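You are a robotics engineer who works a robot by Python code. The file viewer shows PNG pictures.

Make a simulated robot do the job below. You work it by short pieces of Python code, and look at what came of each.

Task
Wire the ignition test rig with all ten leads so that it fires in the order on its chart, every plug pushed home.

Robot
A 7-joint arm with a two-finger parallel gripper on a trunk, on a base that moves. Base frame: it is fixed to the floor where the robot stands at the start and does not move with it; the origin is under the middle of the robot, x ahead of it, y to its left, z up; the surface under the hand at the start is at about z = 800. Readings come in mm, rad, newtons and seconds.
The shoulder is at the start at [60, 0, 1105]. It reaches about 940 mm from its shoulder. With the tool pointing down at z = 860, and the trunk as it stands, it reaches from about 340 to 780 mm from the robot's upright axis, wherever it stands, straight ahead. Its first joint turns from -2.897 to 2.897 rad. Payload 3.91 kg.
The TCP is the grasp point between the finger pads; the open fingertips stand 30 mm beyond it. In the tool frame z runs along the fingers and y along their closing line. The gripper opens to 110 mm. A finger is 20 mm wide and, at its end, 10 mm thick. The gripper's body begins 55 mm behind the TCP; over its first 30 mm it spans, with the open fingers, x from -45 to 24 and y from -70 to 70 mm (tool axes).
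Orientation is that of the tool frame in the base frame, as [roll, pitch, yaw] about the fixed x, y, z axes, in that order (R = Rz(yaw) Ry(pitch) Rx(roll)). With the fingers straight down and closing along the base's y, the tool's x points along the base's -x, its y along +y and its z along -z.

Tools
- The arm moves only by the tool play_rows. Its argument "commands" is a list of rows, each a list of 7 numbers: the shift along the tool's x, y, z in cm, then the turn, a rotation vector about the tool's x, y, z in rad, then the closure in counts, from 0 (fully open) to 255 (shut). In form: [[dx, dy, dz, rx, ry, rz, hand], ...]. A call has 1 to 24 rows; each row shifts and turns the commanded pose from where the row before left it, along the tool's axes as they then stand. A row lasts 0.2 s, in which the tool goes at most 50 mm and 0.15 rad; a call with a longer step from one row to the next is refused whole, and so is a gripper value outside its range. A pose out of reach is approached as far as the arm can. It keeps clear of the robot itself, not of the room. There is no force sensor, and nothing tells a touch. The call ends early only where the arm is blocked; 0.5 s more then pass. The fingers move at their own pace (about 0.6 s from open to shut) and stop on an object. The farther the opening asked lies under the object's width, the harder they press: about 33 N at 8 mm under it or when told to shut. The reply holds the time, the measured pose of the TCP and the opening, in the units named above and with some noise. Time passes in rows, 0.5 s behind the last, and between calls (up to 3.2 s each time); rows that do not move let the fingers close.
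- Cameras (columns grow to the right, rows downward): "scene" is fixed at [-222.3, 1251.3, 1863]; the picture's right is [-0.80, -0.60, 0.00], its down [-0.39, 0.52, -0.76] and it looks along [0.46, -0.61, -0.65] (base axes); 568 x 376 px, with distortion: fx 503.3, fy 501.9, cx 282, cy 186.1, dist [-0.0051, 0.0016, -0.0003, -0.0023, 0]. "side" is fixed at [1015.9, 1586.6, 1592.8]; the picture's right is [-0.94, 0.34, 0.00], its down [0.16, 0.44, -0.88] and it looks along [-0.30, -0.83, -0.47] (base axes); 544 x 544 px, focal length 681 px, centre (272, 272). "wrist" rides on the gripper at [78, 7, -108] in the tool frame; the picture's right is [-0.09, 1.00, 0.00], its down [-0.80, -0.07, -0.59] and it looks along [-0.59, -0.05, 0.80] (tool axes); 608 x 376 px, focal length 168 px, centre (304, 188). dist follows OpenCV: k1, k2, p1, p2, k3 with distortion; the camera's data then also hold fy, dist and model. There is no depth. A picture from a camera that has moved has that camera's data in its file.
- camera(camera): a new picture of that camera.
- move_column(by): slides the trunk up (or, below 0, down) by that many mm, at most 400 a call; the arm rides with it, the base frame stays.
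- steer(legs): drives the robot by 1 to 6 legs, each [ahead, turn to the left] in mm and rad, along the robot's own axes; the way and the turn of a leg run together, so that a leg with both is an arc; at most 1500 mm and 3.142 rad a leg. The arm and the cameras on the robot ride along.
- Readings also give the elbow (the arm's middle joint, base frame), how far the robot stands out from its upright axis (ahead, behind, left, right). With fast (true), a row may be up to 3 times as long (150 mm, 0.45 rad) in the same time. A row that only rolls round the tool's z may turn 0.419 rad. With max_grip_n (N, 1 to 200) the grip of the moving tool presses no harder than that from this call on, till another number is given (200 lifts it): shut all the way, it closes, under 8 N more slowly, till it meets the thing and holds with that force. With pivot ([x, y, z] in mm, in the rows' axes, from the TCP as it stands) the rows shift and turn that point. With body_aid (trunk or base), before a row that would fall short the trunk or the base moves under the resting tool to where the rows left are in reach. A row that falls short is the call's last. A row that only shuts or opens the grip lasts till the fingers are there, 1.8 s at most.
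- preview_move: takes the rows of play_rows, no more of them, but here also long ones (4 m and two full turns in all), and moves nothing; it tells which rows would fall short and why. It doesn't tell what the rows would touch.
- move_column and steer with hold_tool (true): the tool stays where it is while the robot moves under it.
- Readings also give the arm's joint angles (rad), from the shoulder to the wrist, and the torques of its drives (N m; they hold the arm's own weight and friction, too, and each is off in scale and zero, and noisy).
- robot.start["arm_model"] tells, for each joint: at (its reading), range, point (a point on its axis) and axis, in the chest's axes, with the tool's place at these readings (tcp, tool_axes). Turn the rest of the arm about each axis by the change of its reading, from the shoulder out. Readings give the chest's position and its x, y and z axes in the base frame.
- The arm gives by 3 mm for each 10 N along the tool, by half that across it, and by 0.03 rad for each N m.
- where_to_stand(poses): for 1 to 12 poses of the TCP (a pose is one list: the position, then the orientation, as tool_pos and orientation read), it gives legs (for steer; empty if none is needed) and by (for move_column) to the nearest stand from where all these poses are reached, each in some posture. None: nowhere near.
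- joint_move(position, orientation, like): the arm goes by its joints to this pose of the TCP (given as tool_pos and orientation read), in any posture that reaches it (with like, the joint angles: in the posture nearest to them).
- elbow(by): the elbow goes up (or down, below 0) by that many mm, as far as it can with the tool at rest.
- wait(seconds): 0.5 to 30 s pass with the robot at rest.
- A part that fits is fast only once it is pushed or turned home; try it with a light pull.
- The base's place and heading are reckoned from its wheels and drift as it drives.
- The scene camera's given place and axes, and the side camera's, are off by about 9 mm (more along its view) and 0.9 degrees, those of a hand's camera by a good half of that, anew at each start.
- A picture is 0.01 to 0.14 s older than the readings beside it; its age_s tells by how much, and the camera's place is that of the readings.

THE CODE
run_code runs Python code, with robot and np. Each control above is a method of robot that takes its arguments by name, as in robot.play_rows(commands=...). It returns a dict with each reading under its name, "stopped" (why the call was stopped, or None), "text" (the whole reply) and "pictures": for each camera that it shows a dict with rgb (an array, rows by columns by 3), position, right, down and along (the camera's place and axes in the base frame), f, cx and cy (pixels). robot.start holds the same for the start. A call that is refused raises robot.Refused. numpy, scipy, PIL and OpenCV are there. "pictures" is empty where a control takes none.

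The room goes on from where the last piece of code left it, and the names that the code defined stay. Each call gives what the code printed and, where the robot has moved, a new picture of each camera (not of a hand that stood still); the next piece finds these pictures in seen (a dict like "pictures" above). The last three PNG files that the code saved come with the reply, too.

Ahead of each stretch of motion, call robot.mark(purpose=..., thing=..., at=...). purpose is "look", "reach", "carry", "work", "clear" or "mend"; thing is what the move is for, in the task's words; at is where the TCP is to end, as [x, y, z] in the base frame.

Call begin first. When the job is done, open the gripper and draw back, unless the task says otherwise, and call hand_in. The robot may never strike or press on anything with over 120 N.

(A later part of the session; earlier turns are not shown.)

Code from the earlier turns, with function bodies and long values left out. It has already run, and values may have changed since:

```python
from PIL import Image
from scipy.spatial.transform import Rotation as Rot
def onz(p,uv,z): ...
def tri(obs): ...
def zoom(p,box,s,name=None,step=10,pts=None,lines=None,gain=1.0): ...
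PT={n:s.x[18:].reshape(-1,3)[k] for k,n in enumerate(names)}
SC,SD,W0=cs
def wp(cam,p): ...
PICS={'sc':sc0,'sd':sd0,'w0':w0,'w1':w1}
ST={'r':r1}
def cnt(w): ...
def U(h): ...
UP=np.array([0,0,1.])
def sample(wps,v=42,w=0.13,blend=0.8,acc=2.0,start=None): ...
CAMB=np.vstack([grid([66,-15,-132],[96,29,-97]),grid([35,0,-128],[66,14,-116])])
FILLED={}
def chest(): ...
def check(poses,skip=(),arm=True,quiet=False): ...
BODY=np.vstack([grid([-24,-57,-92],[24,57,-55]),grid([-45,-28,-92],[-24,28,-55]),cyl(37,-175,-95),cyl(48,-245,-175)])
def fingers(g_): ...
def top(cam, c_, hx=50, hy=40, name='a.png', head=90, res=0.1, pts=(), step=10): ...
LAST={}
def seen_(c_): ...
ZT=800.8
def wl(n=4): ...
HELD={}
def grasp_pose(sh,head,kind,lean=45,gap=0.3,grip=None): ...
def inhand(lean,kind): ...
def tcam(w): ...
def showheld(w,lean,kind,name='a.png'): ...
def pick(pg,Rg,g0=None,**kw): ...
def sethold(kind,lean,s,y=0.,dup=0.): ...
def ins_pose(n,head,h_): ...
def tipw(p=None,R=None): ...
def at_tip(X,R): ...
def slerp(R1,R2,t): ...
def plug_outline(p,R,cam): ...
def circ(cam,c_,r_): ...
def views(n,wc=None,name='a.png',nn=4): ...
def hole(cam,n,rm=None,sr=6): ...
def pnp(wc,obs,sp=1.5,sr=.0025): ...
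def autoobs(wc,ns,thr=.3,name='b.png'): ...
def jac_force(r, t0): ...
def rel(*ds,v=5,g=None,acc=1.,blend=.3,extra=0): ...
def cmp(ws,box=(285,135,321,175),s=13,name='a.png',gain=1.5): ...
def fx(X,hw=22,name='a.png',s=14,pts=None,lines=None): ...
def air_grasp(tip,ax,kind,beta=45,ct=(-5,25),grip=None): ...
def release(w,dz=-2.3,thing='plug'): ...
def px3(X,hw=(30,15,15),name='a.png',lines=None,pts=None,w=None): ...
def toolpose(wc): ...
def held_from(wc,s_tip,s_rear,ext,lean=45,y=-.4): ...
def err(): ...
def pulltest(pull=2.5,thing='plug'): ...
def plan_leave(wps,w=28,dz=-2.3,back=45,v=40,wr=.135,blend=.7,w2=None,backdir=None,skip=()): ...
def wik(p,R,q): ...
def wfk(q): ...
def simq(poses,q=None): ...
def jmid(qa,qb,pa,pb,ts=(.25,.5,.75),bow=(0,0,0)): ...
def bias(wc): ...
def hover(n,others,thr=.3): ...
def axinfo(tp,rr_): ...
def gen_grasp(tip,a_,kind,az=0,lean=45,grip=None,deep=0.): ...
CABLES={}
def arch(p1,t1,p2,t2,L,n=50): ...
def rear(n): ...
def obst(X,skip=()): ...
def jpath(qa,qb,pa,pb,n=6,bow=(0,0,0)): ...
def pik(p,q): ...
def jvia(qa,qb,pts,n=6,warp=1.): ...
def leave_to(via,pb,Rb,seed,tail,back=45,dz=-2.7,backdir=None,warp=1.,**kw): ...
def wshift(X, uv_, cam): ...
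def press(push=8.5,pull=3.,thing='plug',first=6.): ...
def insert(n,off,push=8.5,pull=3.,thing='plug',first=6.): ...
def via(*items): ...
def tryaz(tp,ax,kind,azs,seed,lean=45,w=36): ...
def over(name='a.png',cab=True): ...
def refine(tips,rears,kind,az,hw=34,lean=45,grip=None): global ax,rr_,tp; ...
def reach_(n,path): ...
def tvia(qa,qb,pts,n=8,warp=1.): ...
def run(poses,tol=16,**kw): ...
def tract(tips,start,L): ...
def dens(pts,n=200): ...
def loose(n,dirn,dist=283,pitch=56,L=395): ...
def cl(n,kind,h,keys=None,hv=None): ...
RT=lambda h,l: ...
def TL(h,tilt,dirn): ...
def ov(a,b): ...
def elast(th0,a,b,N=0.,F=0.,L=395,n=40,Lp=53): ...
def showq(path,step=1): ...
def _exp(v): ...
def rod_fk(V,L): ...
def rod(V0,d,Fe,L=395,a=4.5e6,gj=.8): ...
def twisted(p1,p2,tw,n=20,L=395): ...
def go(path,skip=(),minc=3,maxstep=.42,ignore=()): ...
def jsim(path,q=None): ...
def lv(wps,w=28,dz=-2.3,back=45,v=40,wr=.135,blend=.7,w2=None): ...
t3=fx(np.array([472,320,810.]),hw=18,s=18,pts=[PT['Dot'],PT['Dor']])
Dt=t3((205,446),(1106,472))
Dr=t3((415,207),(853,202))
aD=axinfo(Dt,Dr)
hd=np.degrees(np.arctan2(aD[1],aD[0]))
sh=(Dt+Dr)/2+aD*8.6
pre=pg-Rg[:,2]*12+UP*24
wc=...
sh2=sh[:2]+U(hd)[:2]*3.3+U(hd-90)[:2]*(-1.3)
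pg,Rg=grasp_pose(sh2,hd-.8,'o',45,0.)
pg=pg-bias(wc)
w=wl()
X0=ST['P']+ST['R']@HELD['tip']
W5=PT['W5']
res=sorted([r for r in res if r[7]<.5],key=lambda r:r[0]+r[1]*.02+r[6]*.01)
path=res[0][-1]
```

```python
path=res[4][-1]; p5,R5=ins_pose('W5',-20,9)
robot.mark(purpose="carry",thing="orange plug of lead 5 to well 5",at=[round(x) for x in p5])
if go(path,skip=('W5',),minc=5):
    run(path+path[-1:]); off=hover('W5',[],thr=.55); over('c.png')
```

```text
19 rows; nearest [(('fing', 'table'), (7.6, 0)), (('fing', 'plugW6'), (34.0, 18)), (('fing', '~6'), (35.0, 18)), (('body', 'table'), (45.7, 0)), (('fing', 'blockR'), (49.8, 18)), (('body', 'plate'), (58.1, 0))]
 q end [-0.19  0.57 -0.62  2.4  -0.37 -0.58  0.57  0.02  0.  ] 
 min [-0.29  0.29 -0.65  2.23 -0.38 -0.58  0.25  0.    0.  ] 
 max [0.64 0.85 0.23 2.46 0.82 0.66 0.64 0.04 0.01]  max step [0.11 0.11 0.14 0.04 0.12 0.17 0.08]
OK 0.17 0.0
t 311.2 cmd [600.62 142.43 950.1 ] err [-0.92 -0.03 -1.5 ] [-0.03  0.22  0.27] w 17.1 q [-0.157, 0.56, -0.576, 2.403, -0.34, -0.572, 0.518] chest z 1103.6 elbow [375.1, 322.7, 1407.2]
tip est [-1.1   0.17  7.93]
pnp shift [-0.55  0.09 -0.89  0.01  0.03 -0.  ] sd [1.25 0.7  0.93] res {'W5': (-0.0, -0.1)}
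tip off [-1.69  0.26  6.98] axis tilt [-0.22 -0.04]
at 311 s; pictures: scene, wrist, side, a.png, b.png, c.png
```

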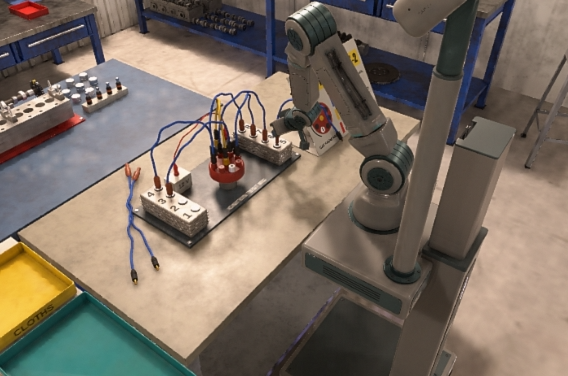

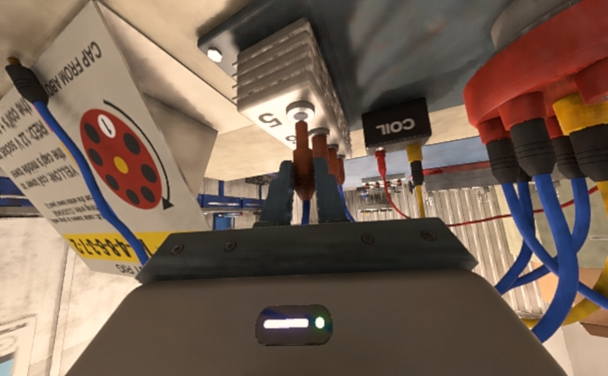

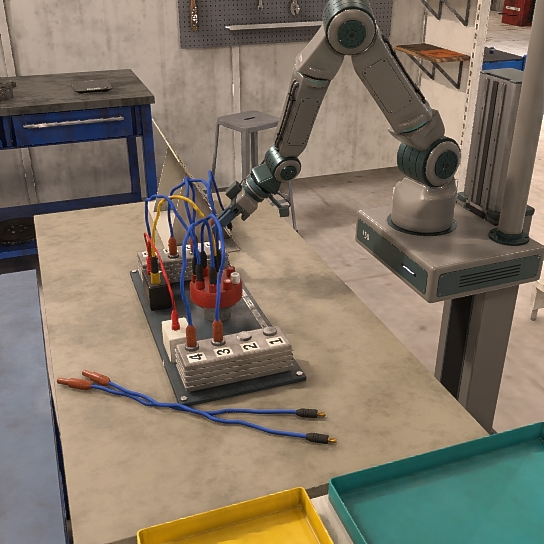

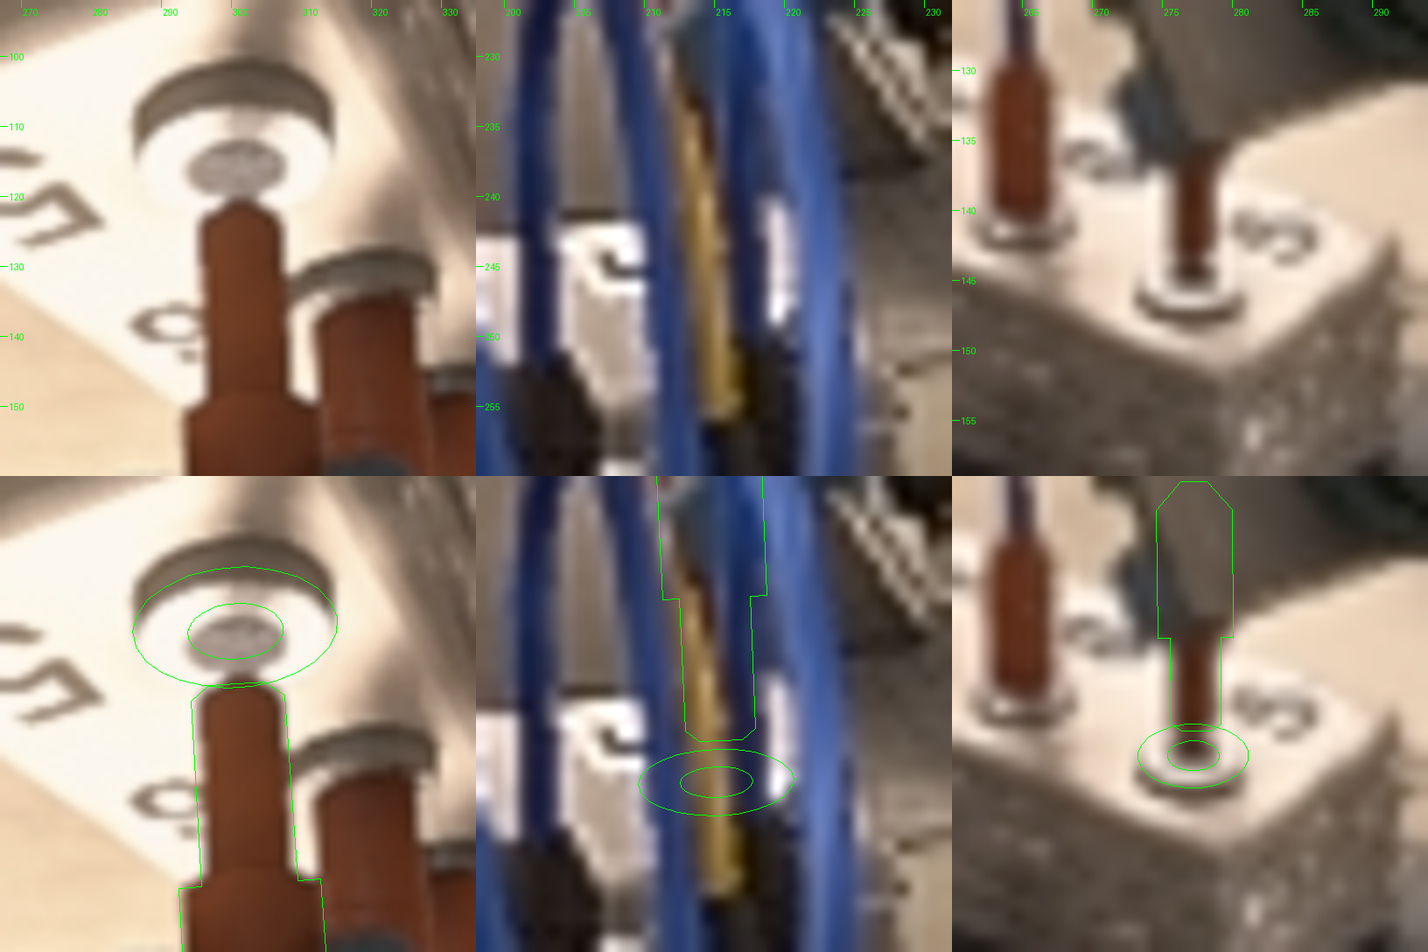

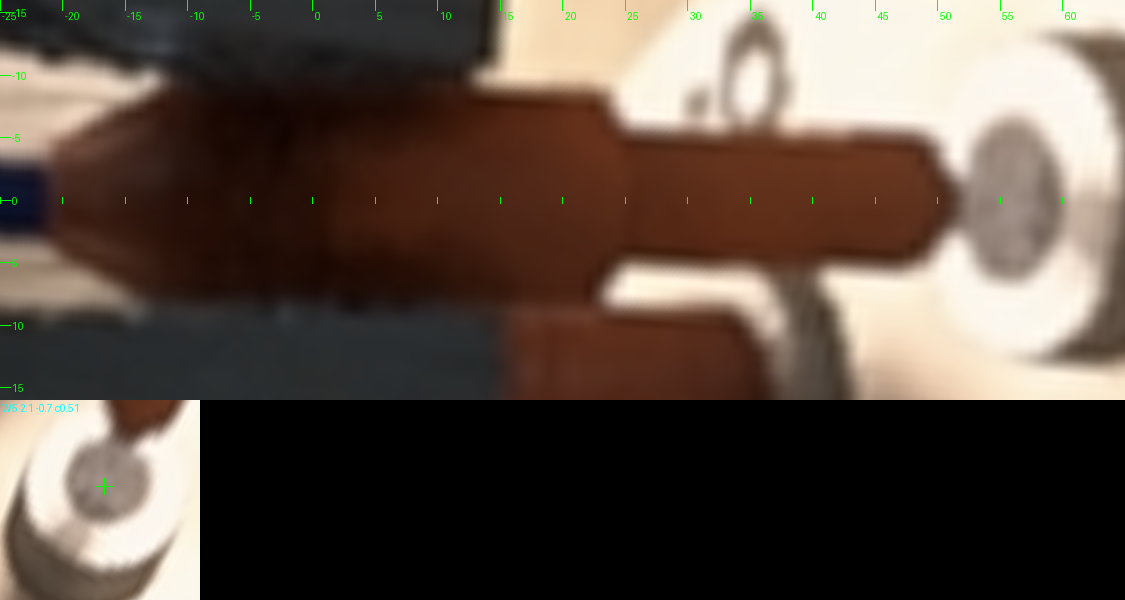

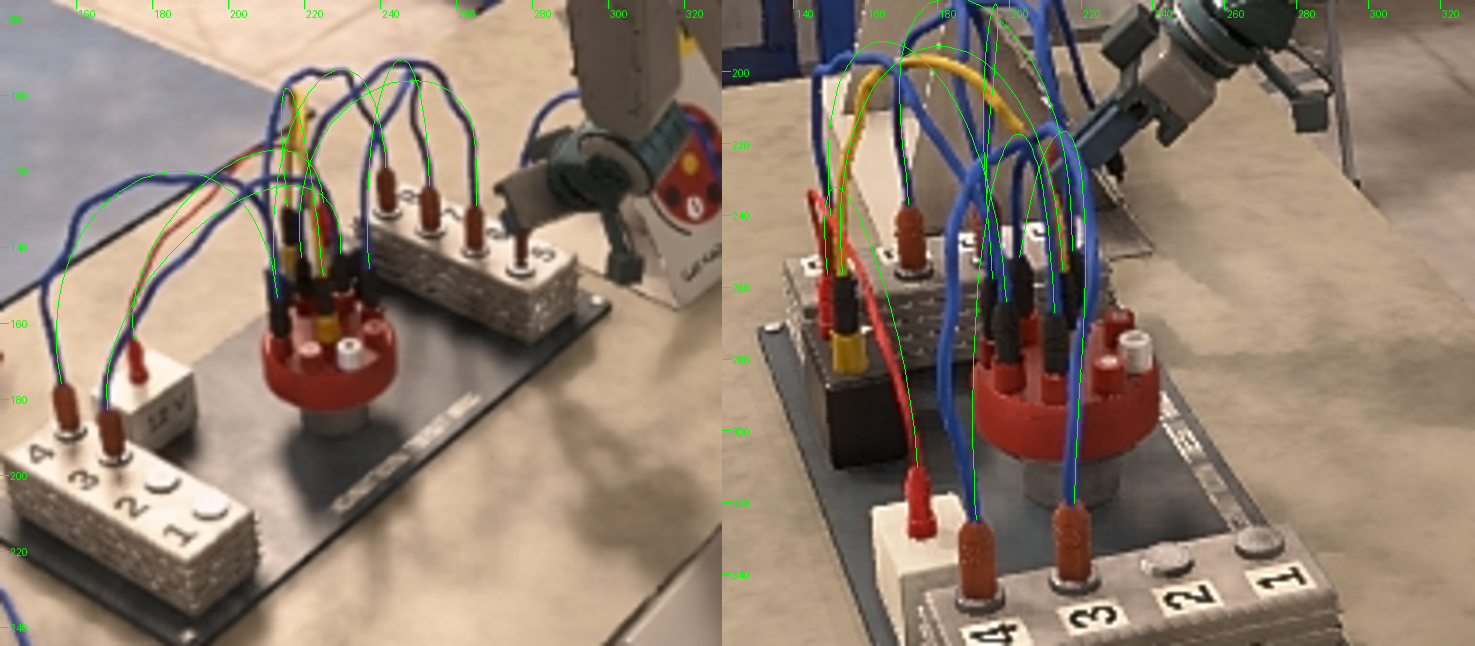

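```python
insert('W5',[-1.3,.4,6.6],push=9.5,pull=2.0,thing="orange plug in well 5",first=7)
```

```text
t 312.5 cmd [601.92 142.03 936.5 ] err [-1.72 -0.83 -0.7 ] [-0.05  0.41  0.01] w 17.1 q [-0.164, 0.613, -0.585, 2.396, -0.347, -0.611, 0.545] chest z 1106.6 elbow [391.4, 325.4, 1398.3]
entered: err change [-0.8 -0.8  0.8] force [ 0.33  0.92 -2.7 ]
t 314.4 cmd [604.15 141.22 906.7 ] err [-4.85  2.38  7.5 ] [-0.09 -0.8   0.16] w 17.1 q [-0.15, 0.695, -0.567, 2.395, -0.304, -0.702, 0.539] chest z 1104.9 elbow [414.5, 325.2, 1375.5]
pressed: give 9.3 force [-3.23  3.39 15.01]
t 315.5 cmd [601.92 142.03 918.  ] err [-2.42  0.57 -2.8 ] [-0.03  0.22 -0.14] w 17.1 q [-0.152, 0.679, -0.565, 2.395, -0.311, -0.675, 0.539] chest z 1104.6 elbow [412.4, 326.1, 1379.6]
pull: hand rose 1.0 give -1.0 force [  2.73  -0.   -13.34]
at 316 s; pictures: scene, wrist, side, a.png
```

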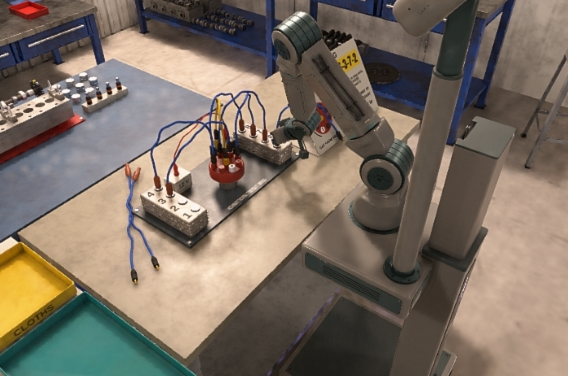

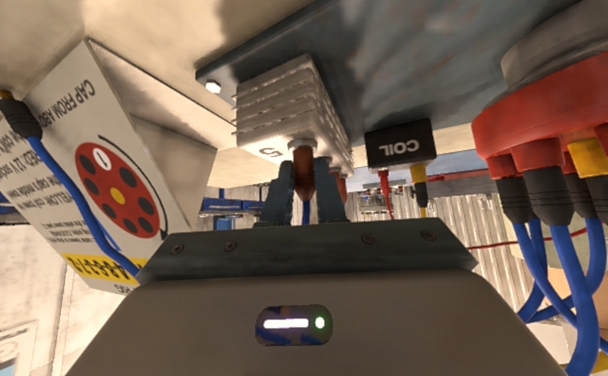

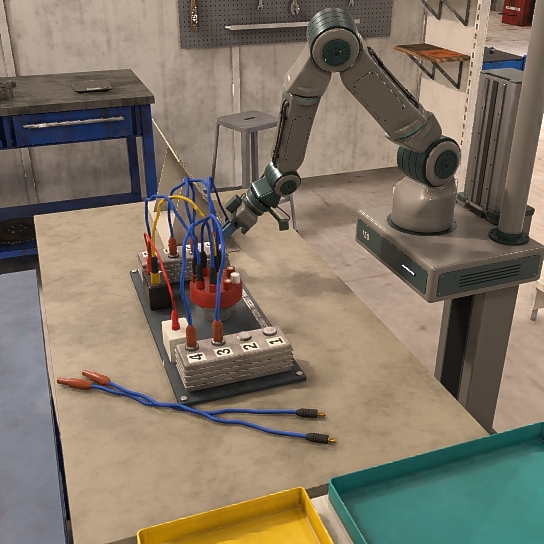

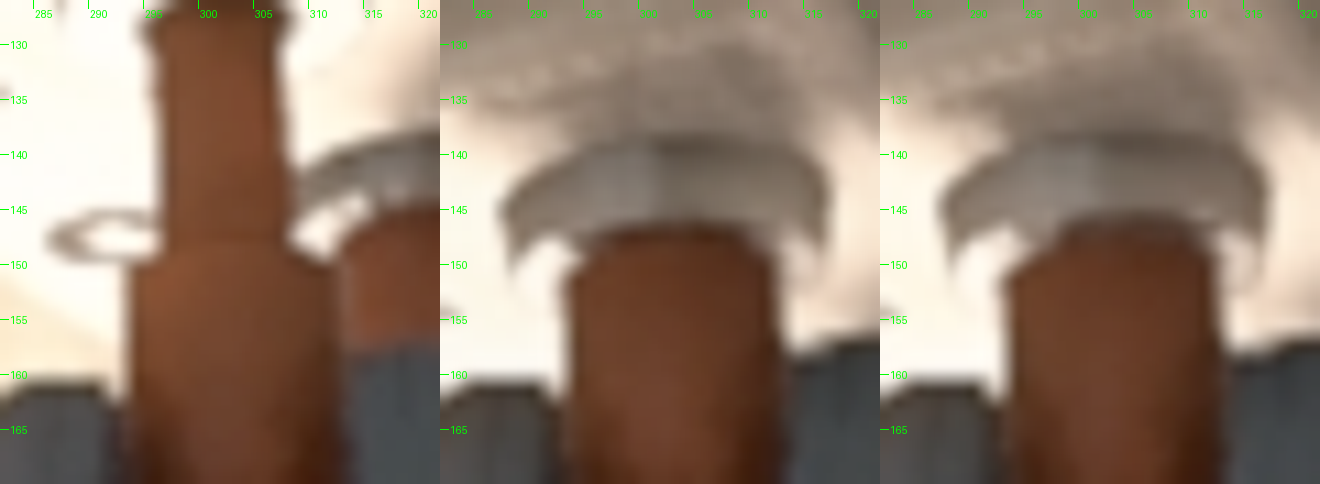

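```python
FILLED['W5']=(9,45); w=LAST['pull']
A=zoom(w,(470,120,608,240),7,gain=1.5); A.save('a.png')
B=zoom(w,(0,60,110,200),6,gain=1.2); C=zoom(seen_('side'),(205,170,255,255),9.8,gain=1.2); D=zoom(seen_('scene'),(300,90,350,160),10,gain=1.2)
im=Image.new('RGB',(B.width+C.width+D.width,B.height)); im.paste(B,(0,0)); im.paste(C,(B.width,0)); im.paste(D,(B.width+C.width,0)); im.save('b.png')
print(onz(w,(2,88),ZT+3))
```

```text
[ 504.42 -110.17  803.8 ]
at 316 s; pictures: a.png, b.png
```

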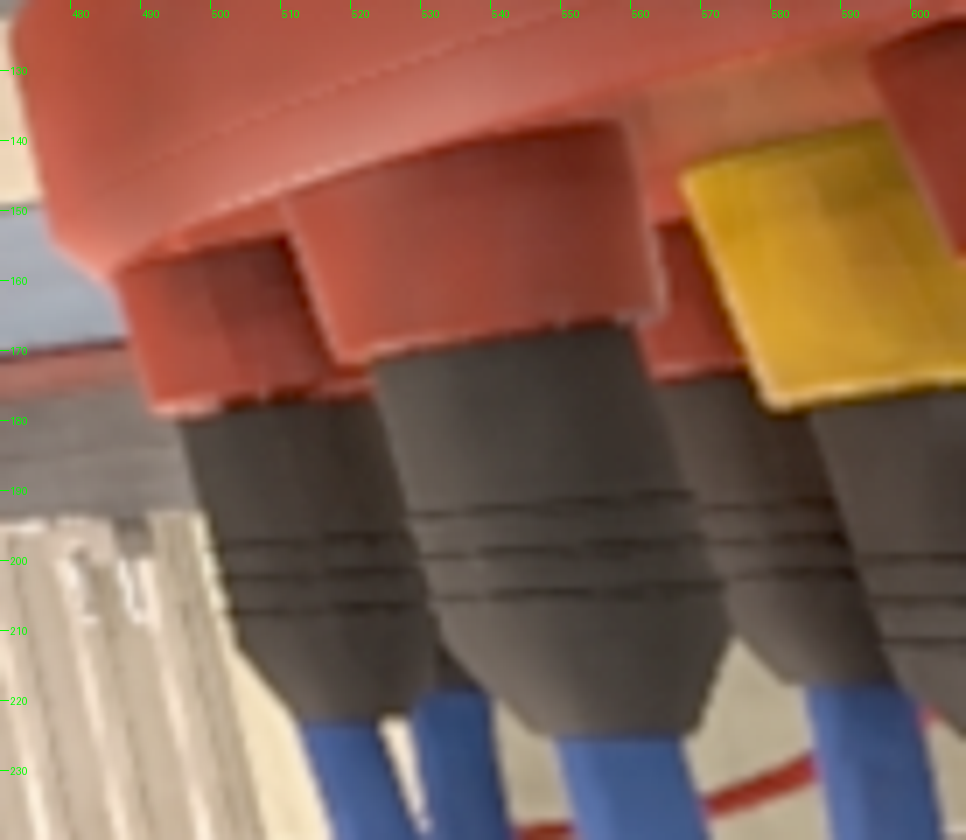

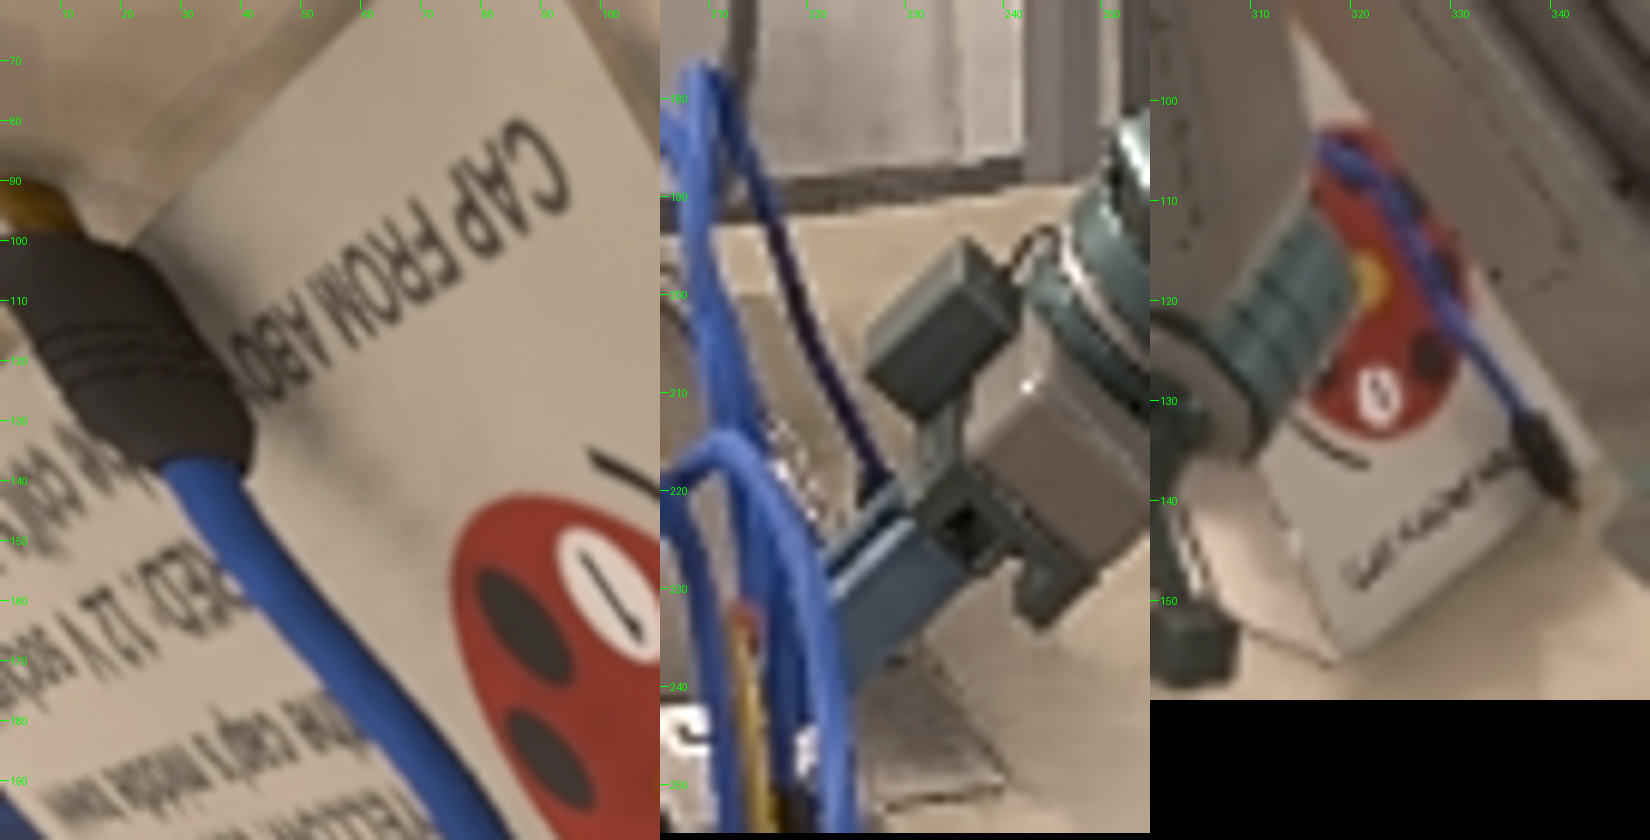

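```python
rr_,e_=tri([(SC,(337,131.7)),(w,(33.5,137)),(SD,(226.6,218.6))]); print(rr_,e_)
shd,e_=tri([(SC,(341,138.3)),(w,(5,102))]); print(shd,e_)
tp=onz(SC,(342.7,140.6),ZT+2); print(tp); ax=axinfo(tp,rr_)
c1,e_=tri([(SC,(318.4,156.2)),(w,(87,38)),(SD,(240.5,249.3))]); print('chart foot corner',c1,e_)
CABLES['loose']=arch(rear('W5'),UP,rr_,-ax,395)
tryaz(tp,ax,'k',[-90,-75,-60,-45,-30,-15,0],[.6,.9,-.3,2.,0,.6,0],w=28)
```

```text
[522.27 -97.67 846.53] [array([-0. , -0.3]), array([ 0.3, -0.7]), array([0.2, 0.1])]
[ 506.71 -104.38  818.56] [array([0., 0.]), array([0.1, 0.1])]
[ 504.97 -115.77  802.8 ]
len 50.4 head -133.7 pitch 60.2
chart foot corner [520.34  23.35 806.42] [array([ 0.1, -0.1]), array([1.5, 0.3]), array([ 0.1, -0. ])]
-90 z [ 0.27 -0.74 -0.61] wrist [452.  69. 971.] 406.0 [-0.01  1.13 -0.78  2.18  0.14 -0.57  0.24] 0.0 [('fing-chart', -3.3), ('body-chart', 1.4), ('fing-table', 8.2), ('cam-table', 30.9)]
-75 z [ 0.36 -0.61 -0.7 ] wrist [430.  38. 993.] 402.0 [ 0.25  0.95 -0.6   2.19 -0.09 -0.61 -0.03] 0.0 [('fing-chart', -3.2), ('fing-table', 9.5), ('body-chart', 19.8), ('body-table', 46.2)]
-60 z [ 0.41 -0.46 -0.79] wrist [ 418.    1. 1012.] 414.0 [ 0.57  0.82 -0.33  2.15 -0.33 -0.49 -0.28] 0.0 [('fing-chart', -3.4), ('fing-table', 11.5), ('body-chart', 36.3), ('body-table', 58.3)]
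-45 z [ 0.42 -0.29 -0.86] wrist [ 416.  -39. 1030.] 440.0 [ 0.98  0.77  0.07  2.07 -0.51 -0.23 -0.56] 0.0 [('fing-chart', -0.3), ('fing-table', 14.1), ('body-chart', 45.0), ('body-table', 70.7)]
-30 z [ 0.38 -0.11 -0.92] wrist [ 425.  -79. 1043.] 475.0 [ 1.31  0.84  0.44  1.94 -0.5   0.11 -0.92] 0.0 [('fing-chart', -1.9), ('fing-table', 17.1), ('body-chart', 43.0), ('body-table', 82.6)]
-15 z [ 0.3   0.05 -0.95] wrist [ 444. -117. 1051.] 516.0 [ 1.39  0.92  0.56  1.79 -0.37  0.42 -1.29] 0.0 [('fing-chart', -3.3), ('fing-table', 20.3), ('body-chart', 33.5), ('body-table', 93.3)]
0 z [ 0.18  0.19 -0.96] wrist [ 472. -150. 1054.] 558.0 [ 1.35  0.98  0.56  1.62 -0.31  0.7  -1.54] 0.0 [('fing-chart', -3.4), ('body-chart', 15.1), ('fing-table', 23.6), ('body-table', 101.9)]
at 316 s; pictures: none, as the robot has not moved
```

```python
sc=wp(SC,seen_('scene')); zoom(w,(0,20,240,300),3.5,'a.png',gain=1.2)
pts=[]
for a,b in (((321.6,118.3),(118.3,196)),((322.7,129.6),(102,159)),((327.7,125.6),(87.5,164)),((318.4,156.2),(87,38))):
    X,e_=tri([(SC,a),(w,b)]); print(X,e_); pts.append(X)
print([onz(SC,uv,ZT+2) for uv in ((318.6,156.3),(330,146.8),(338,140.8))],[onz(w,uv,ZT+2) for uv in ((87,38),(60,62),(24,100))])
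old=wp(SC,PICS['sc0']) if 'sc0' in PICS else None; print(list(PICS)[:30])
```

```text
[570.05 -61.65 903.06] [array([-0.2, -0.1]), array([-1.1, -0.4])]
[551.53 -44.82 870.67] [array([-0., -0.]), array([-0.2, -0.1])]
[551.62 -78.49 869.83] [array([0., 0.]), array([0.2, 0.1])]
[519.21  25.95 808.54] [array([ 0. , -0.1]), array([ 0. , -0.4])]
[array([522.2 ,  19.76, 802.8 ]), array([521.24, -53.91, 802.8 ]), array([ 518.23, -104.16,  802.8 ])] [array([520.77,  17.98, 802.8 ]), array([518.67, -27.12, 802.8 ]), array([ 516.76, -124.53,  802.8 ])]
['sc', 'sd', 'w0', 'w1', 'w2', 'w3', 'w4', 'w5']
at 316 s; pictures: a.png
```

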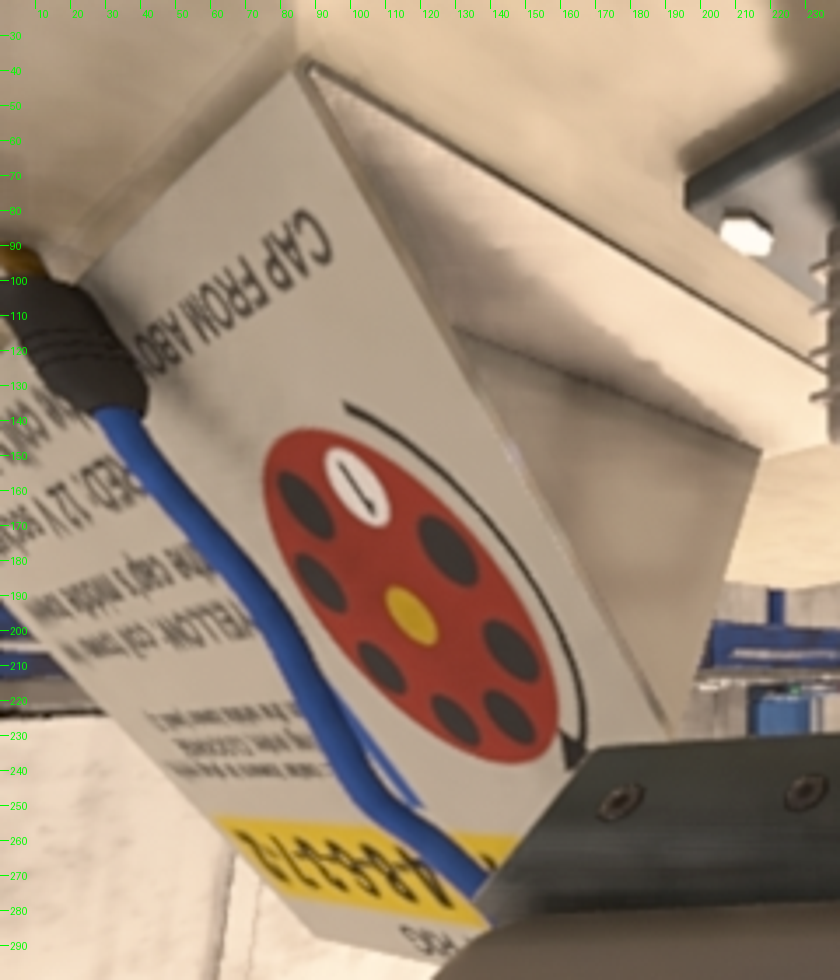

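```python
nF=np.array([-1,0,.565]); nF/=np.linalg.norm(nF); pF=np.array([551.6,-60,870])
def facegap(p,R,g): return round(float((((np.vstack([fingers(g),BODY,CAMB])@R.T+p)-pF)@nF).min()),1)
tp=np.array([502.5,-112.5,803.]); ax=axinfo(tp,rr_); print((tp-pF)@nF,(rr_-pF)@nF)
for az in (-55,-50,-45,-40,-35,-30):
    pg,Rg=gen_grasp(tp,ax,'k',az,deep=-1); print(az,round(Rg[:,1]@nF,2),facegap(pg,Rg,cnt(28)))
Rs_=ST['R']; res=[]
AZ=-42; pg,Rg=gen_grasp(tp,ax,'k',AZ,deep=-1); pre=pg-Rg[:,2]*34; pb=pre-Rg[:,2]*25+[-12,5,0]
for f1,f2 in ((.1,.5),(.3,.8),(.6,1.)):
  for x1,x2 in ((510,480),(495,465)):
    path=lv([((x1,90,965),slerp(Rs_,Rg,f1)),((x2,-10,945),slerp(Rs_,Rg,f2)),(pb,Rg),(pre,Rg,.5)],w=32,w2=30,dz=-2.5)
    Q,me=jsim(path); print(f1,x1,np.abs(np.diff(Q,axis=0)).max().round(2),round(me,1),Q[-1],Q[:,3].max().round(2),check(path[2:],arm=False,quiet=True)[:2])
```

```text
len 50.1 head -143.1 pitch 60.4
9.790390701118119 13.994884502285867
-55 -0.4 -2.4
-50 -0.31 -0.7
-45 -0.23 1.2
-40 -0.15 3.1
-35 -0.06 5.2
-30 0.03 5.9
0.1 510 0.15 0.0 [ 0.33  0.81 -0.69  2.14 -1.13 -0.52  0.46] 2.54 [(('fing', '~loose'), (18.9, 10)), (('fing', 'plugW5'), (21.2, 0))]
0.1 495 0.15 5.7 [ 0.33  0.81 -0.7   2.14 -1.13 -0.53  0.47] 2.57 [(('fing', '~loose'), (18.9, 10)), (('fing', 'plugW5'), (23.0, 0))]
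0.3 510 0.15 0.0 [ 0.36  0.79 -0.65  2.14 -1.12 -0.5   0.44] 2.52 [(('fing', '~loose'), (18.9, 10)), (('fing', 'plugW5'), (20.2, 0))]
0.3 495 0.15 0.0 [ 0.36  0.79 -0.66  2.14 -1.12 -0.5   0.44] 2.55 [(('fing', '~loose'), (18.9, 10)), (('fing', 'plugW5'), (21.8, 0))]
0.6 510 0.15 0.0 [ 0.4   0.77 -0.6   2.14 -1.1  -0.47  0.4 ] 2.5 [(('fing', '~loose'), (18.9, 10)), (('fing', 'plugW5'), (20.7, 0))]
0.6 495 0.15 0.0 [ 0.39  0.77 -0.61  2.14 -1.11 -0.47  0.41] 2.52 [(('fing', '~loose'), (18.9, 10)), (('fing', 'plugW5'), (21.8, 0))]
at 316 s; pictures: none, as the robot has not moved
```

```python
AZ=-31; pg,Rg=gen_grasp(tp,ax,'k',AZ,deep=-1); pre=pg-Rg[:,2]*34; pb=pre-Rg[:,2]*25+[-12,5,0]
path=lv([((500,90,965),slerp(Rs_,Rg,.45)),((470,-10,945),slerp(Rs_,Rg,.9)),(pb,Rg),(pre,Rg,.5)],w=32,w2=27,dz=-2.5)
print([facegap(p,R,g_) for p,R,g_ in path[-5:]])
if go(path):
    release(32,dz=-2.5,thing="orange plug in well 5")
    robot.mark(purpose="reach",thing="black plug of lead 5",at=[round(x) for x in pg])
    run(path); t3=px3((tp+rr_)/2,hw=(34,16,14),pts=[tp,rr_])
```

```text
[70.8, 62.7, 49.1, 36.6, 32.3]
13 rows; nearest [(('fing', 'plugW5'), (6.7, 0)), (('fing', '~loose'), (13.0, 1)), (('fing', 'W5'), (16.2, 0)), (('fing', 'blockR'), (20.4, 0)), (('body', '~loose'), (27.5, 0)), (('fing', 'chart'), (29.3, 12))]
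 q end [ 0.48  0.77 -0.58  2.04 -1.52 -0.53  0.62  0.04  0.01] 
 min [-0.17  0.41 -0.64  2.04 -1.54 -0.66  0.45  0.    0.  ] 
 max [ 0.48  0.77 -0.57  2.51 -0.32 -0.44  0.62  0.04  0.01]  max step [0.12 0.08 0.03 0.09 0.23 0.06 0.06]
OK 0.23 0.0
t 316.4 cmd [601.92 142.03 915.5 ] err [-0.32 -1.03 -0.7 ] [-0.36 -0.21 -0.01] w 32.0 q [-0.152, 0.686, -0.567, 2.391, -0.305, -0.682, 0.534] chest z 1105.0 elbow [410.6, 325.0, 1380.3]
t 319.3 cmd [489.64 -92.45 886.16] err [-0.24  0.75 -2.16] [-0.26  0.06  0.25] w 27.2 q [0.464, 0.785, -0.602, 2.042, -1.504, -0.541, 0.606] chest z 1104.3 elbow [403.3, 153.1, 1353.1]
at 319 s; pictures: scene, wrist, side, a.png
```

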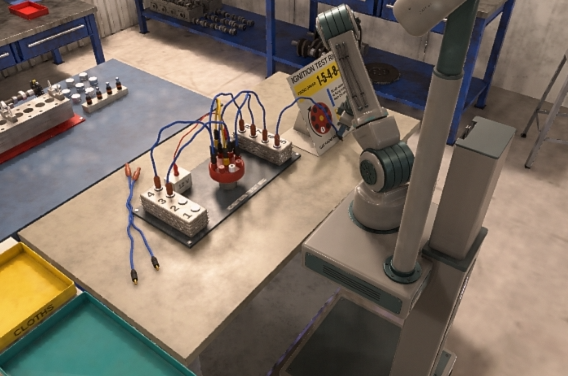

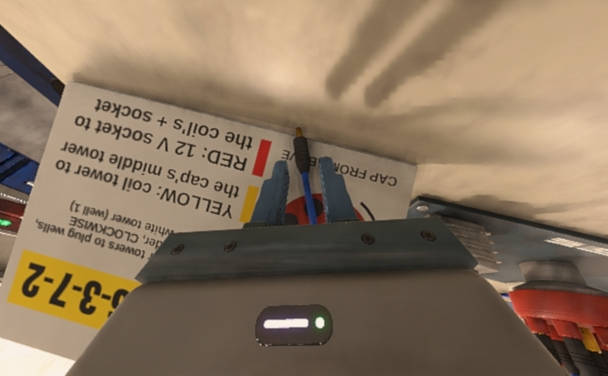

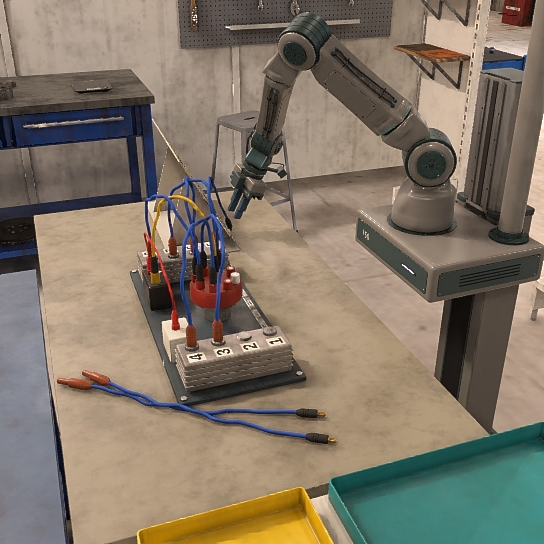

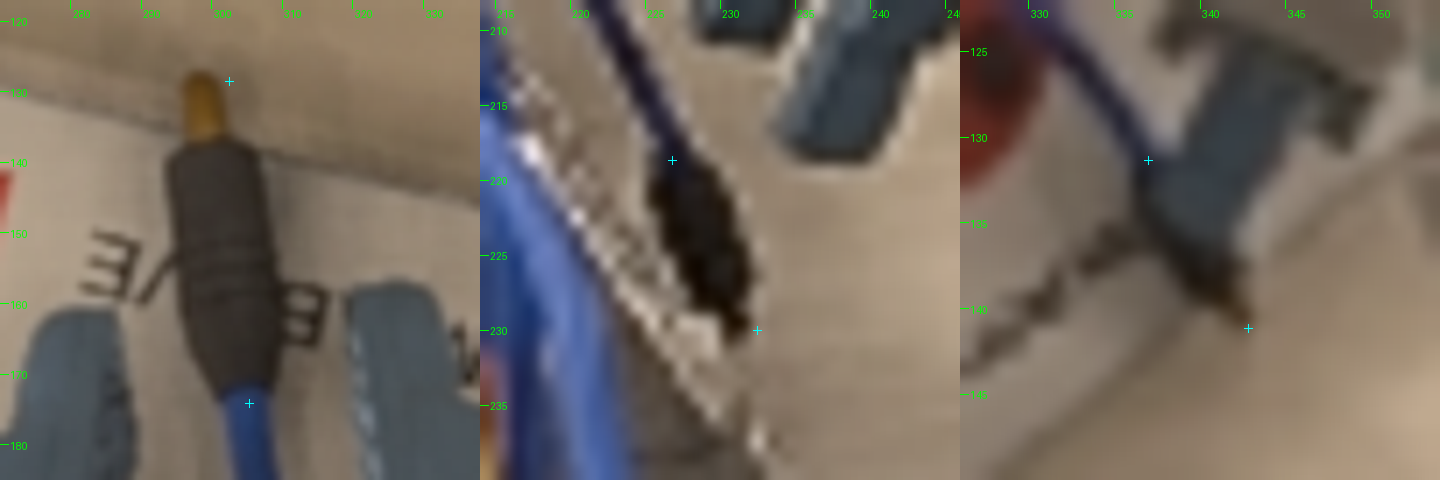

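```python
pg,Rg=refine([(199,74),(738,337),(1246,322)],[(246,389),(672,160),(1146,161)],'k',AZ); b_=toolpose(LAST['w'])[0]-ST['P']
print(pg,np.degrees(Rot.from_matrix(Rg@ST['R'].T).as_rotvec()),(tp-pF)@nF,(rr_-pF)@nF,Rg[:,1]@nF,facegap(pg+b_,Rg,cnt(26)))
for az in (-42,-38,-34):
    p_,R_=gen_grasp(tp,ax,'k',az); print(az,R_[:,1]@nF,facegap(p_,R_,cnt(26)))
```

```text
[ 505.25 -117.78  800.01] [array([0.2, 0.5]), array([-0.2, -0.1]), array([0.2, 0.2])]
[522.21 -98.55 845.58] [array([-0.1,  1.1]), array([-0. ,  0.3]), array([0.3, 0.1])]
len 52.3 head -131.4 pitch 60.6
dd [-0.53 -0.19 -0.56] bias [-0.12  0.08 -1.55]
[ 502.26 -104.68  852.55] [ 0.15 -0.16 11.7 ] 5.923888653765626 13.572602945273328 0.17691056737009267 0.0
-42 -0.01205326160884451 3.6
-38 0.05697705314257018 2.6
-34 0.12572978141838745 1.1
at 319 s; pictures: none, as the robot has not moved
```

```python
t_=(tp+rr_)/2+ax*26.5+np.array([-.4,-.1,-.4])
pg,Rg=gen_grasp(t_,ax,'k',-41,deep=-1.3,grip=21); print(facegap(pg,Rg,cnt(26))); pg=pg-b_*[1,1,.6]
del CABLES['loose']
robot.mark(purpose="reach",thing="black plug of lead 5",at=[round(x) for x in pg])
path=sample([(pg-Rg[:,2]*14,Rg),(pg,Rg)],v=11,acc=1.5,blend=.4); path+=[(pg,Rg,path[-1][2]),(pg,Rg,255)]; print([facegap(p,R,min(g_,225)) for p,R,g_ in path])
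t0=np.array(ST['r']['joint torques']); run(path); print(jac_force(ST['r'],t0)); w=wl(); showheld(w,45,'k'); print(toolpose(w)[0]-ST['P'])
```

```text
5.3
[29.9, 23.4, 16.1, 8.5, 5.7, 5.7, 5.7]
t 321.2 cmd [ 500.37 -100.98  852.21] err [-1.17 -0.72  0.19] [-0.21 -0.11  0.01] w 14.7 q [0.494, 0.878, -0.569, 2.028, -1.213, -0.597, 0.293] chest z 1104.3 elbow [418.2, 143.3, 1320.7]
[ 1.08 -2.24 -3.84]
[-0.83 -0.51 -0.15]
at 321 s; pictures: scene, wrist, side, a.png
```

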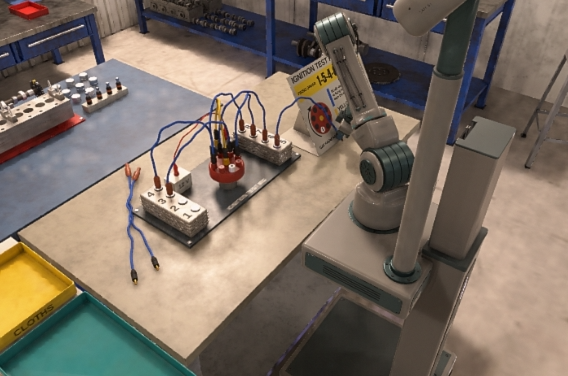

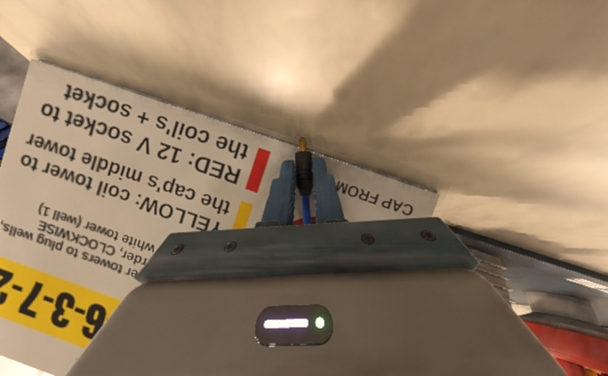

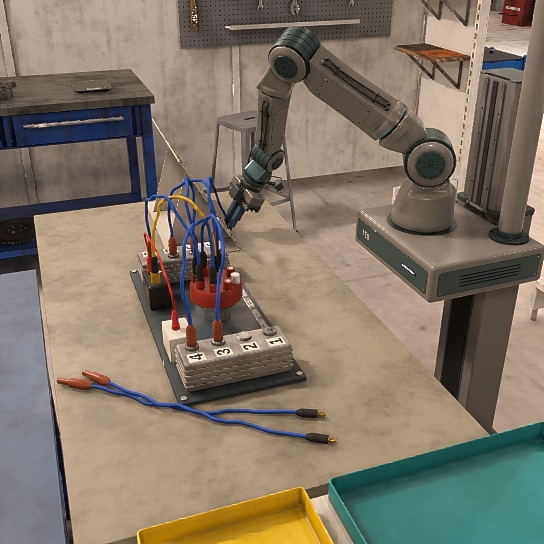

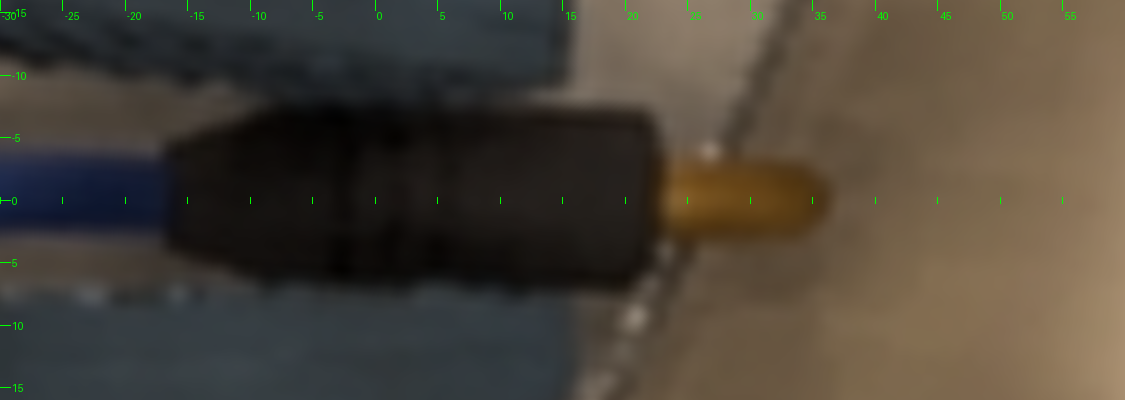

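```python
sethold('k',45,36.3,-.25,dup=-.9); X0=ST['P']+ST['R']@HELD['tip']; Rs_=ST['R']; T1=PT['T1']
for h in (-25,-15,-5,5):
    p,R=ins_pose('T1',h,-15); print(h,[(k[0][0]+':'+k[1],v[0]) for k,v in check([(p,R,cnt(24))],skip=('T1',),arm=False,quiet=True)[:4]])
res=[]
for hf in (-18,-8):
 p1,R1=ins_pose('T1',hf,9)
 for l1,l2,l3 in ((15,15,28),(20,25,35),(25,30,40),(10,5,20)):
  for xo in (0,20):
    path=sample(via((X0+[-18,8,40],Rs_),((470+xo*.5,20,915),RT(4,l1)),((485+xo,170,950),RT(-2,l2)),((548+xo,300,960),RT(hf*.7,l3)),((608,368,952),RT(hf,43)),(T1+[-14,1,33],R1,.7),(T1+UP*20,R1,.5),(T1+UP*9,R1,.35)),v=42,w=.135,blend=.7)
    Q,me=jsim(path); res.append((round(np.abs(np.diff(Q,axis=0)).max(),2),round(np.abs(np.diff(Q,axis=0)).sum(),1),hf,l1,xo,len(path),round(me,1),Q[:,3].max().round(2),Q[-1].round(2).tolist(),path))
res=sorted([r for r in res if r[6]<.5],key=lambda r:r[0]+r[1]*.02)
for r in res[:6]: print(r[:-1])
```

```text
-25 [('f:T0', 7.2), ('f:plugT2', 15.5), ('f:plugTC', 18.3), ('f:cap', 21.4)]
-15 [('f:T0', 7.2), ('f:plugTC', 15.2), ('f:plugT2', 17.7), ('f:TC', 19.4)]
-5 [('f:T0', 8.2), ('f:plugTC', 13.0), ('f:TC', 17.2), ('f:plugT2', 20.0)]
5 [('f:T0', 10.5), ('f:plugTC', 12.0), ('f:TC', 15.3), ('f:plugT2', 20.0)]
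(np.float64(0.33), np.float64(9.4), -18, 15, 0, 19, np.float64(0.0), np.float64(2.47), [-0.72, 0.51, -0.47, 2.29, -2.28, 0.35, 2.95])
(np.float64(0.34), np.float64(9.1), -18, 15, 20, 19, np.float64(0.0), np.float64(2.42), [-0.68, 0.5, -0.42, 2.29, -2.25, 0.37, 2.91])
(np.float64(0.39), np.float64(10.0), -18, 10, 0, 20, np.float64(0.1), np.float64(2.41), [-0.73, 0.51, -0.48, 2.29, -2.29, 0.35, 2.96])
(np.float64(0.4), np.float64(9.9), -18, 10, 20, 20, np.float64(0.0), np.float64(2.39), [-0.71, 0.51, -0.45, 2.29, -2.27, 0.36, 2.94])
(np.float64(0.56), np.float64(10.2), -8, 15, 0, 19, np.float64(0.1), np.float64(2.48), [-0.16, 0.45, 0.1, 2.34, -2.42, 0.5, 2.76])
(np.float64(0.59), np.float64(10.0), -8, 15, 20, 19, np.float64(0.1), np.float64(2.44), [-0.14, 0.45, 0.12, 2.34, -2.41, 0.51, 2.75])
at 321 s; pictures: none, as the robot has not moved
```

```python
rng=np.random.default_rng(0); res=[]
for it in range(160):
    hf=rng.uniform(-30,-5); p1,R1=ins_pose('T1',hf,9); h1,h2,h3=rng.uniform(-30,25),rng.uniform(-45,20),rng.uniform(-45,10); l1,l2,l3=rng.uniform(15,45),rng.uniform(10,40),rng.uniform(20,45); xo=rng.uniform(0,30); zo=rng.uniform(0,30)
    path=sample(via((X0+[-18,8,40],Rs_),((470+xo*.5,20,915+zo*.5),RT(h1,l1)),((485+xo,170,950+zo),RT(h2,l2)),((548+xo,300,960+zo*.6),RT(h3,l3)),((608,368,952),RT(hf,44)),(T1+[-14,1,33],R1,.7),(T1+UP*20,R1,.5),(T1+UP*9,R1,.35)),v=42,w=.135,blend=.7)
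    Q,me=jsim(path); res.append((round(np.abs(np.diff(Q,axis=0)).max(),2),round(np.abs(np.diff(Q,axis=0)).sum(),1),np.round([hf,h1,h2,h3,l1,l2,l3,xo,zo]).tolist(),len(path),round(me,1),Q[:,3].max().round(2),Q[-1].round(2).tolist(),hf,path))
res=sorted([r for r in res if r[4]<.5 and abs(r[6][6])<2.2 and r[5]<2.55],key=lambda r:r[0]+r[1]*.02+r[3]*.01)
for r in res[:6]: print(r[:-2])
```

```text
(np.float64(0.42), np.float64(9.6), [-8.0, -18.0, -37.0, -29.0, 33.0, 27.0, 40.0, 17.0, 9.0], 21, np.float64(0.1), np.float64(2.53), [-1.26, 0.99, -1.27, 2.34, -0.83, -0.59, 1.64])
(np.float64(0.45), np.float64(10.6), [-20.0, 15.0, -4.0, 8.0, 26.0, 27.0, 35.0, 25.0, 4.0], 20, np.float64(0.1), np.float64(2.5), [-1.08, 0.68, -0.89, 2.28, 0.23, -0.19, 0.6])
(np.float64(0.65), np.float64(12.4), [-23.0, 23.0, -3.0, 5.0, 24.0, 23.0, 34.0, 11.0, 14.0], 21, np.float64(0.0), np.float64(2.52), [-1.14, 0.72, -0.95, 2.26, 0.17, -0.14, 0.74])
(np.float64(0.7), np.float64(11.5), [-16.0, 13.0, 10.0, 2.0, 38.0, 20.0, 35.0, 24.0, 4.0], 19, np.float64(0.0), np.float64(2.49), [-1.05, 0.65, -0.88, 2.3, 0.07, -0.25, 0.68])
(np.float64(0.82), np.float64(14.3), [-7.0, 15.0, -45.0, 2.0, 16.0, 32.0, 24.0, 26.0, 16.0], 27, np.float64(0.1), np.float64(2.51), [-1.16, 0.8, -1.11, 2.34, -0.63, -0.48, 1.31])
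(np.float64(0.99), np.float64(12.0), [-5.0, 16.0, 6.0, 4.0, 34.0, 21.0, 33.0, 7.0, 23.0], 19, np.float64(0.0), np.float64(2.51), [-0.89, 0.58, -0.77, 2.35, -0.14, -0.38, 0.63])
at 321 s; pictures: none, as the robot has not moved
```

```python
def opt(mk,x0,sig,cost,n=150,seed=0):
    rng=np.random.default_rng(seed); x=np.array(x0,float); sig=np.array(sig,float); best=cost(mk(x),x)
    for it in range(n):
        y=x+sig*rng.normal(size=len(x))*(rng.random(len(x))<.5)*(1-.7*it/n); c=cost(mk(y),y)
        if c<best: best,x=c,y
    return x,best
def pcost(path,qmax7=2.3):
    Q,me=jsim(path); d=np.abs(np.diff(Q,axis=0))
    return d.max()+.015*d.sum()+.012*len(path)+me*.2+max(0,Q[:,3].max()-2.52)*5+max(0,abs(Q[-1,6])-qmax7)*2
def mk(x):
    hf,h1,h2,h3,l1,l2,l3,xo,zo,xo3=x; xo=np.clip(xo,-10,30); zo=np.clip(zo,-30,30); xo3=np.clip(xo3,-20,25); hf=np.clip(hf,-30,0); R1=RT(hf,45)
    return sample(via((X0+[-18,8,40],Rs_),((470+xo*.5,20,915+zo*.5),RT(h1,l1)),((485+xo,170,950+zo),RT(h2,l2)),((548+xo3,300,960+zo*.4),RT(h3,l3)),((608,368,952),RT(hf,43)),(T1+[-14,1,33],R1,.7),(T1+UP*20,R1,.5),(T1+UP*9,R1,.35)),v=42,w=.135,blend=.7)
x,c=opt(mk,[-20,15,-4,8,26,27,35,25,4,25],[5,8,8,8,6,6,5,8,8,8],lambda p,x:pcost(p),n=220); print(x.round(),c)
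path=mk(x); hf=float(np.clip(x[0],-30,0)); ok=go(path,skip=('T1',),minc=5); showq(path,2); reach_('W5',path)
```

```text
[  8.  18. -22.  -0.  25.  25.  34.  42. -31.  49.] 0.5746181860451776
20 rows; nearest [(('fing', 'chart'), (9.9, 0)), (('fing', 'plugTC'), (17.2, 19)), (('fing', 'plugT2'), (20.6, 19)), (('fing', '~yel'), (20.9, 19)), (('fing', '~4'), (23.6, 19)), (('fing', 'table'), (24.7, 0))]
 q end [-0.91  0.6  -0.84  2.36 -0.39 -0.46  0.8   0.03  0.01] 
 min [-0.98  0.25 -0.91  2.05 -1.85 -0.7   0.31  0.    0.  ] 
 max [ 0.49  0.85 -0.51  2.51 -0.39 -0.13  1.32  0.04  0.02]  max step [0.19 0.09 0.1  0.07 0.2  0.13 0.18]
OK 0.2 0.0
[497. -98. 861.] z [ 0.43 -0.21 -0.88] [ 0.49  0.85 -0.57  2.05 -1.25 -0.59  0.31] 0.0
[483. -61. 909.] z [ 0.42 -0.12 -0.9 ] [ 0.48  0.68 -0.58  2.14 -1.53 -0.59  0.53] 0.0
[483.   7. 946.] z [ 0.41  0.07 -0.91] [ 0.39  0.55 -0.61  2.2  -1.85 -0.7   0.85] 0.0
[491.  66. 961.] z [ 0.42  0.04 -0.91] [ 0.25  0.43 -0.6   2.34 -1.78 -0.57  1.05] 0.0
[502. 122. 968.] z [ 0.42 -0.06 -0.91] [ 0.07  0.32 -0.55  2.45 -1.56 -0.32  1.24] 0.0
[517. 182. 977.] z [ 0.42 -0.13 -0.9 ] [-0.13  0.25 -0.51  2.5  -1.24 -0.13  1.27] 0.0
[543. 253. 992.] z [ 0.51 -0.07 -0.86] [-0.49  0.25 -0.67  2.51 -0.92 -0.17  0.99] 0.0
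[ 572.  326. 1002.] z [ 0.61 -0.01 -0.79] [-0.84  0.32 -0.85  2.49 -0.6  -0.28  0.78] 0.0
[610. 371. 996.] z [ 0.7  -0.   -0.72] [-0.98  0.49 -0.89  2.42 -0.41 -0.39  0.76] 0.0
[632. 373. 975.] z [ 0.71 -0.   -0.71] [-0.91  0.59 -0.84  2.36 -0.4  -0.45  0.8 ] 0.0
[633. 373. 972.] z [ 0.71  0.   -0.71] [-0.91  0.6  -0.84  2.36 -0.39 -0.46  0.8 ] 0.0
[261, 250, 225, 196, 170, 148, 130, 115, 105, 101, 104, 118, 143, 175, 208, 235, 247, 248, 247, 246]
at 321 s; pictures: none, as the robot has not moved
```

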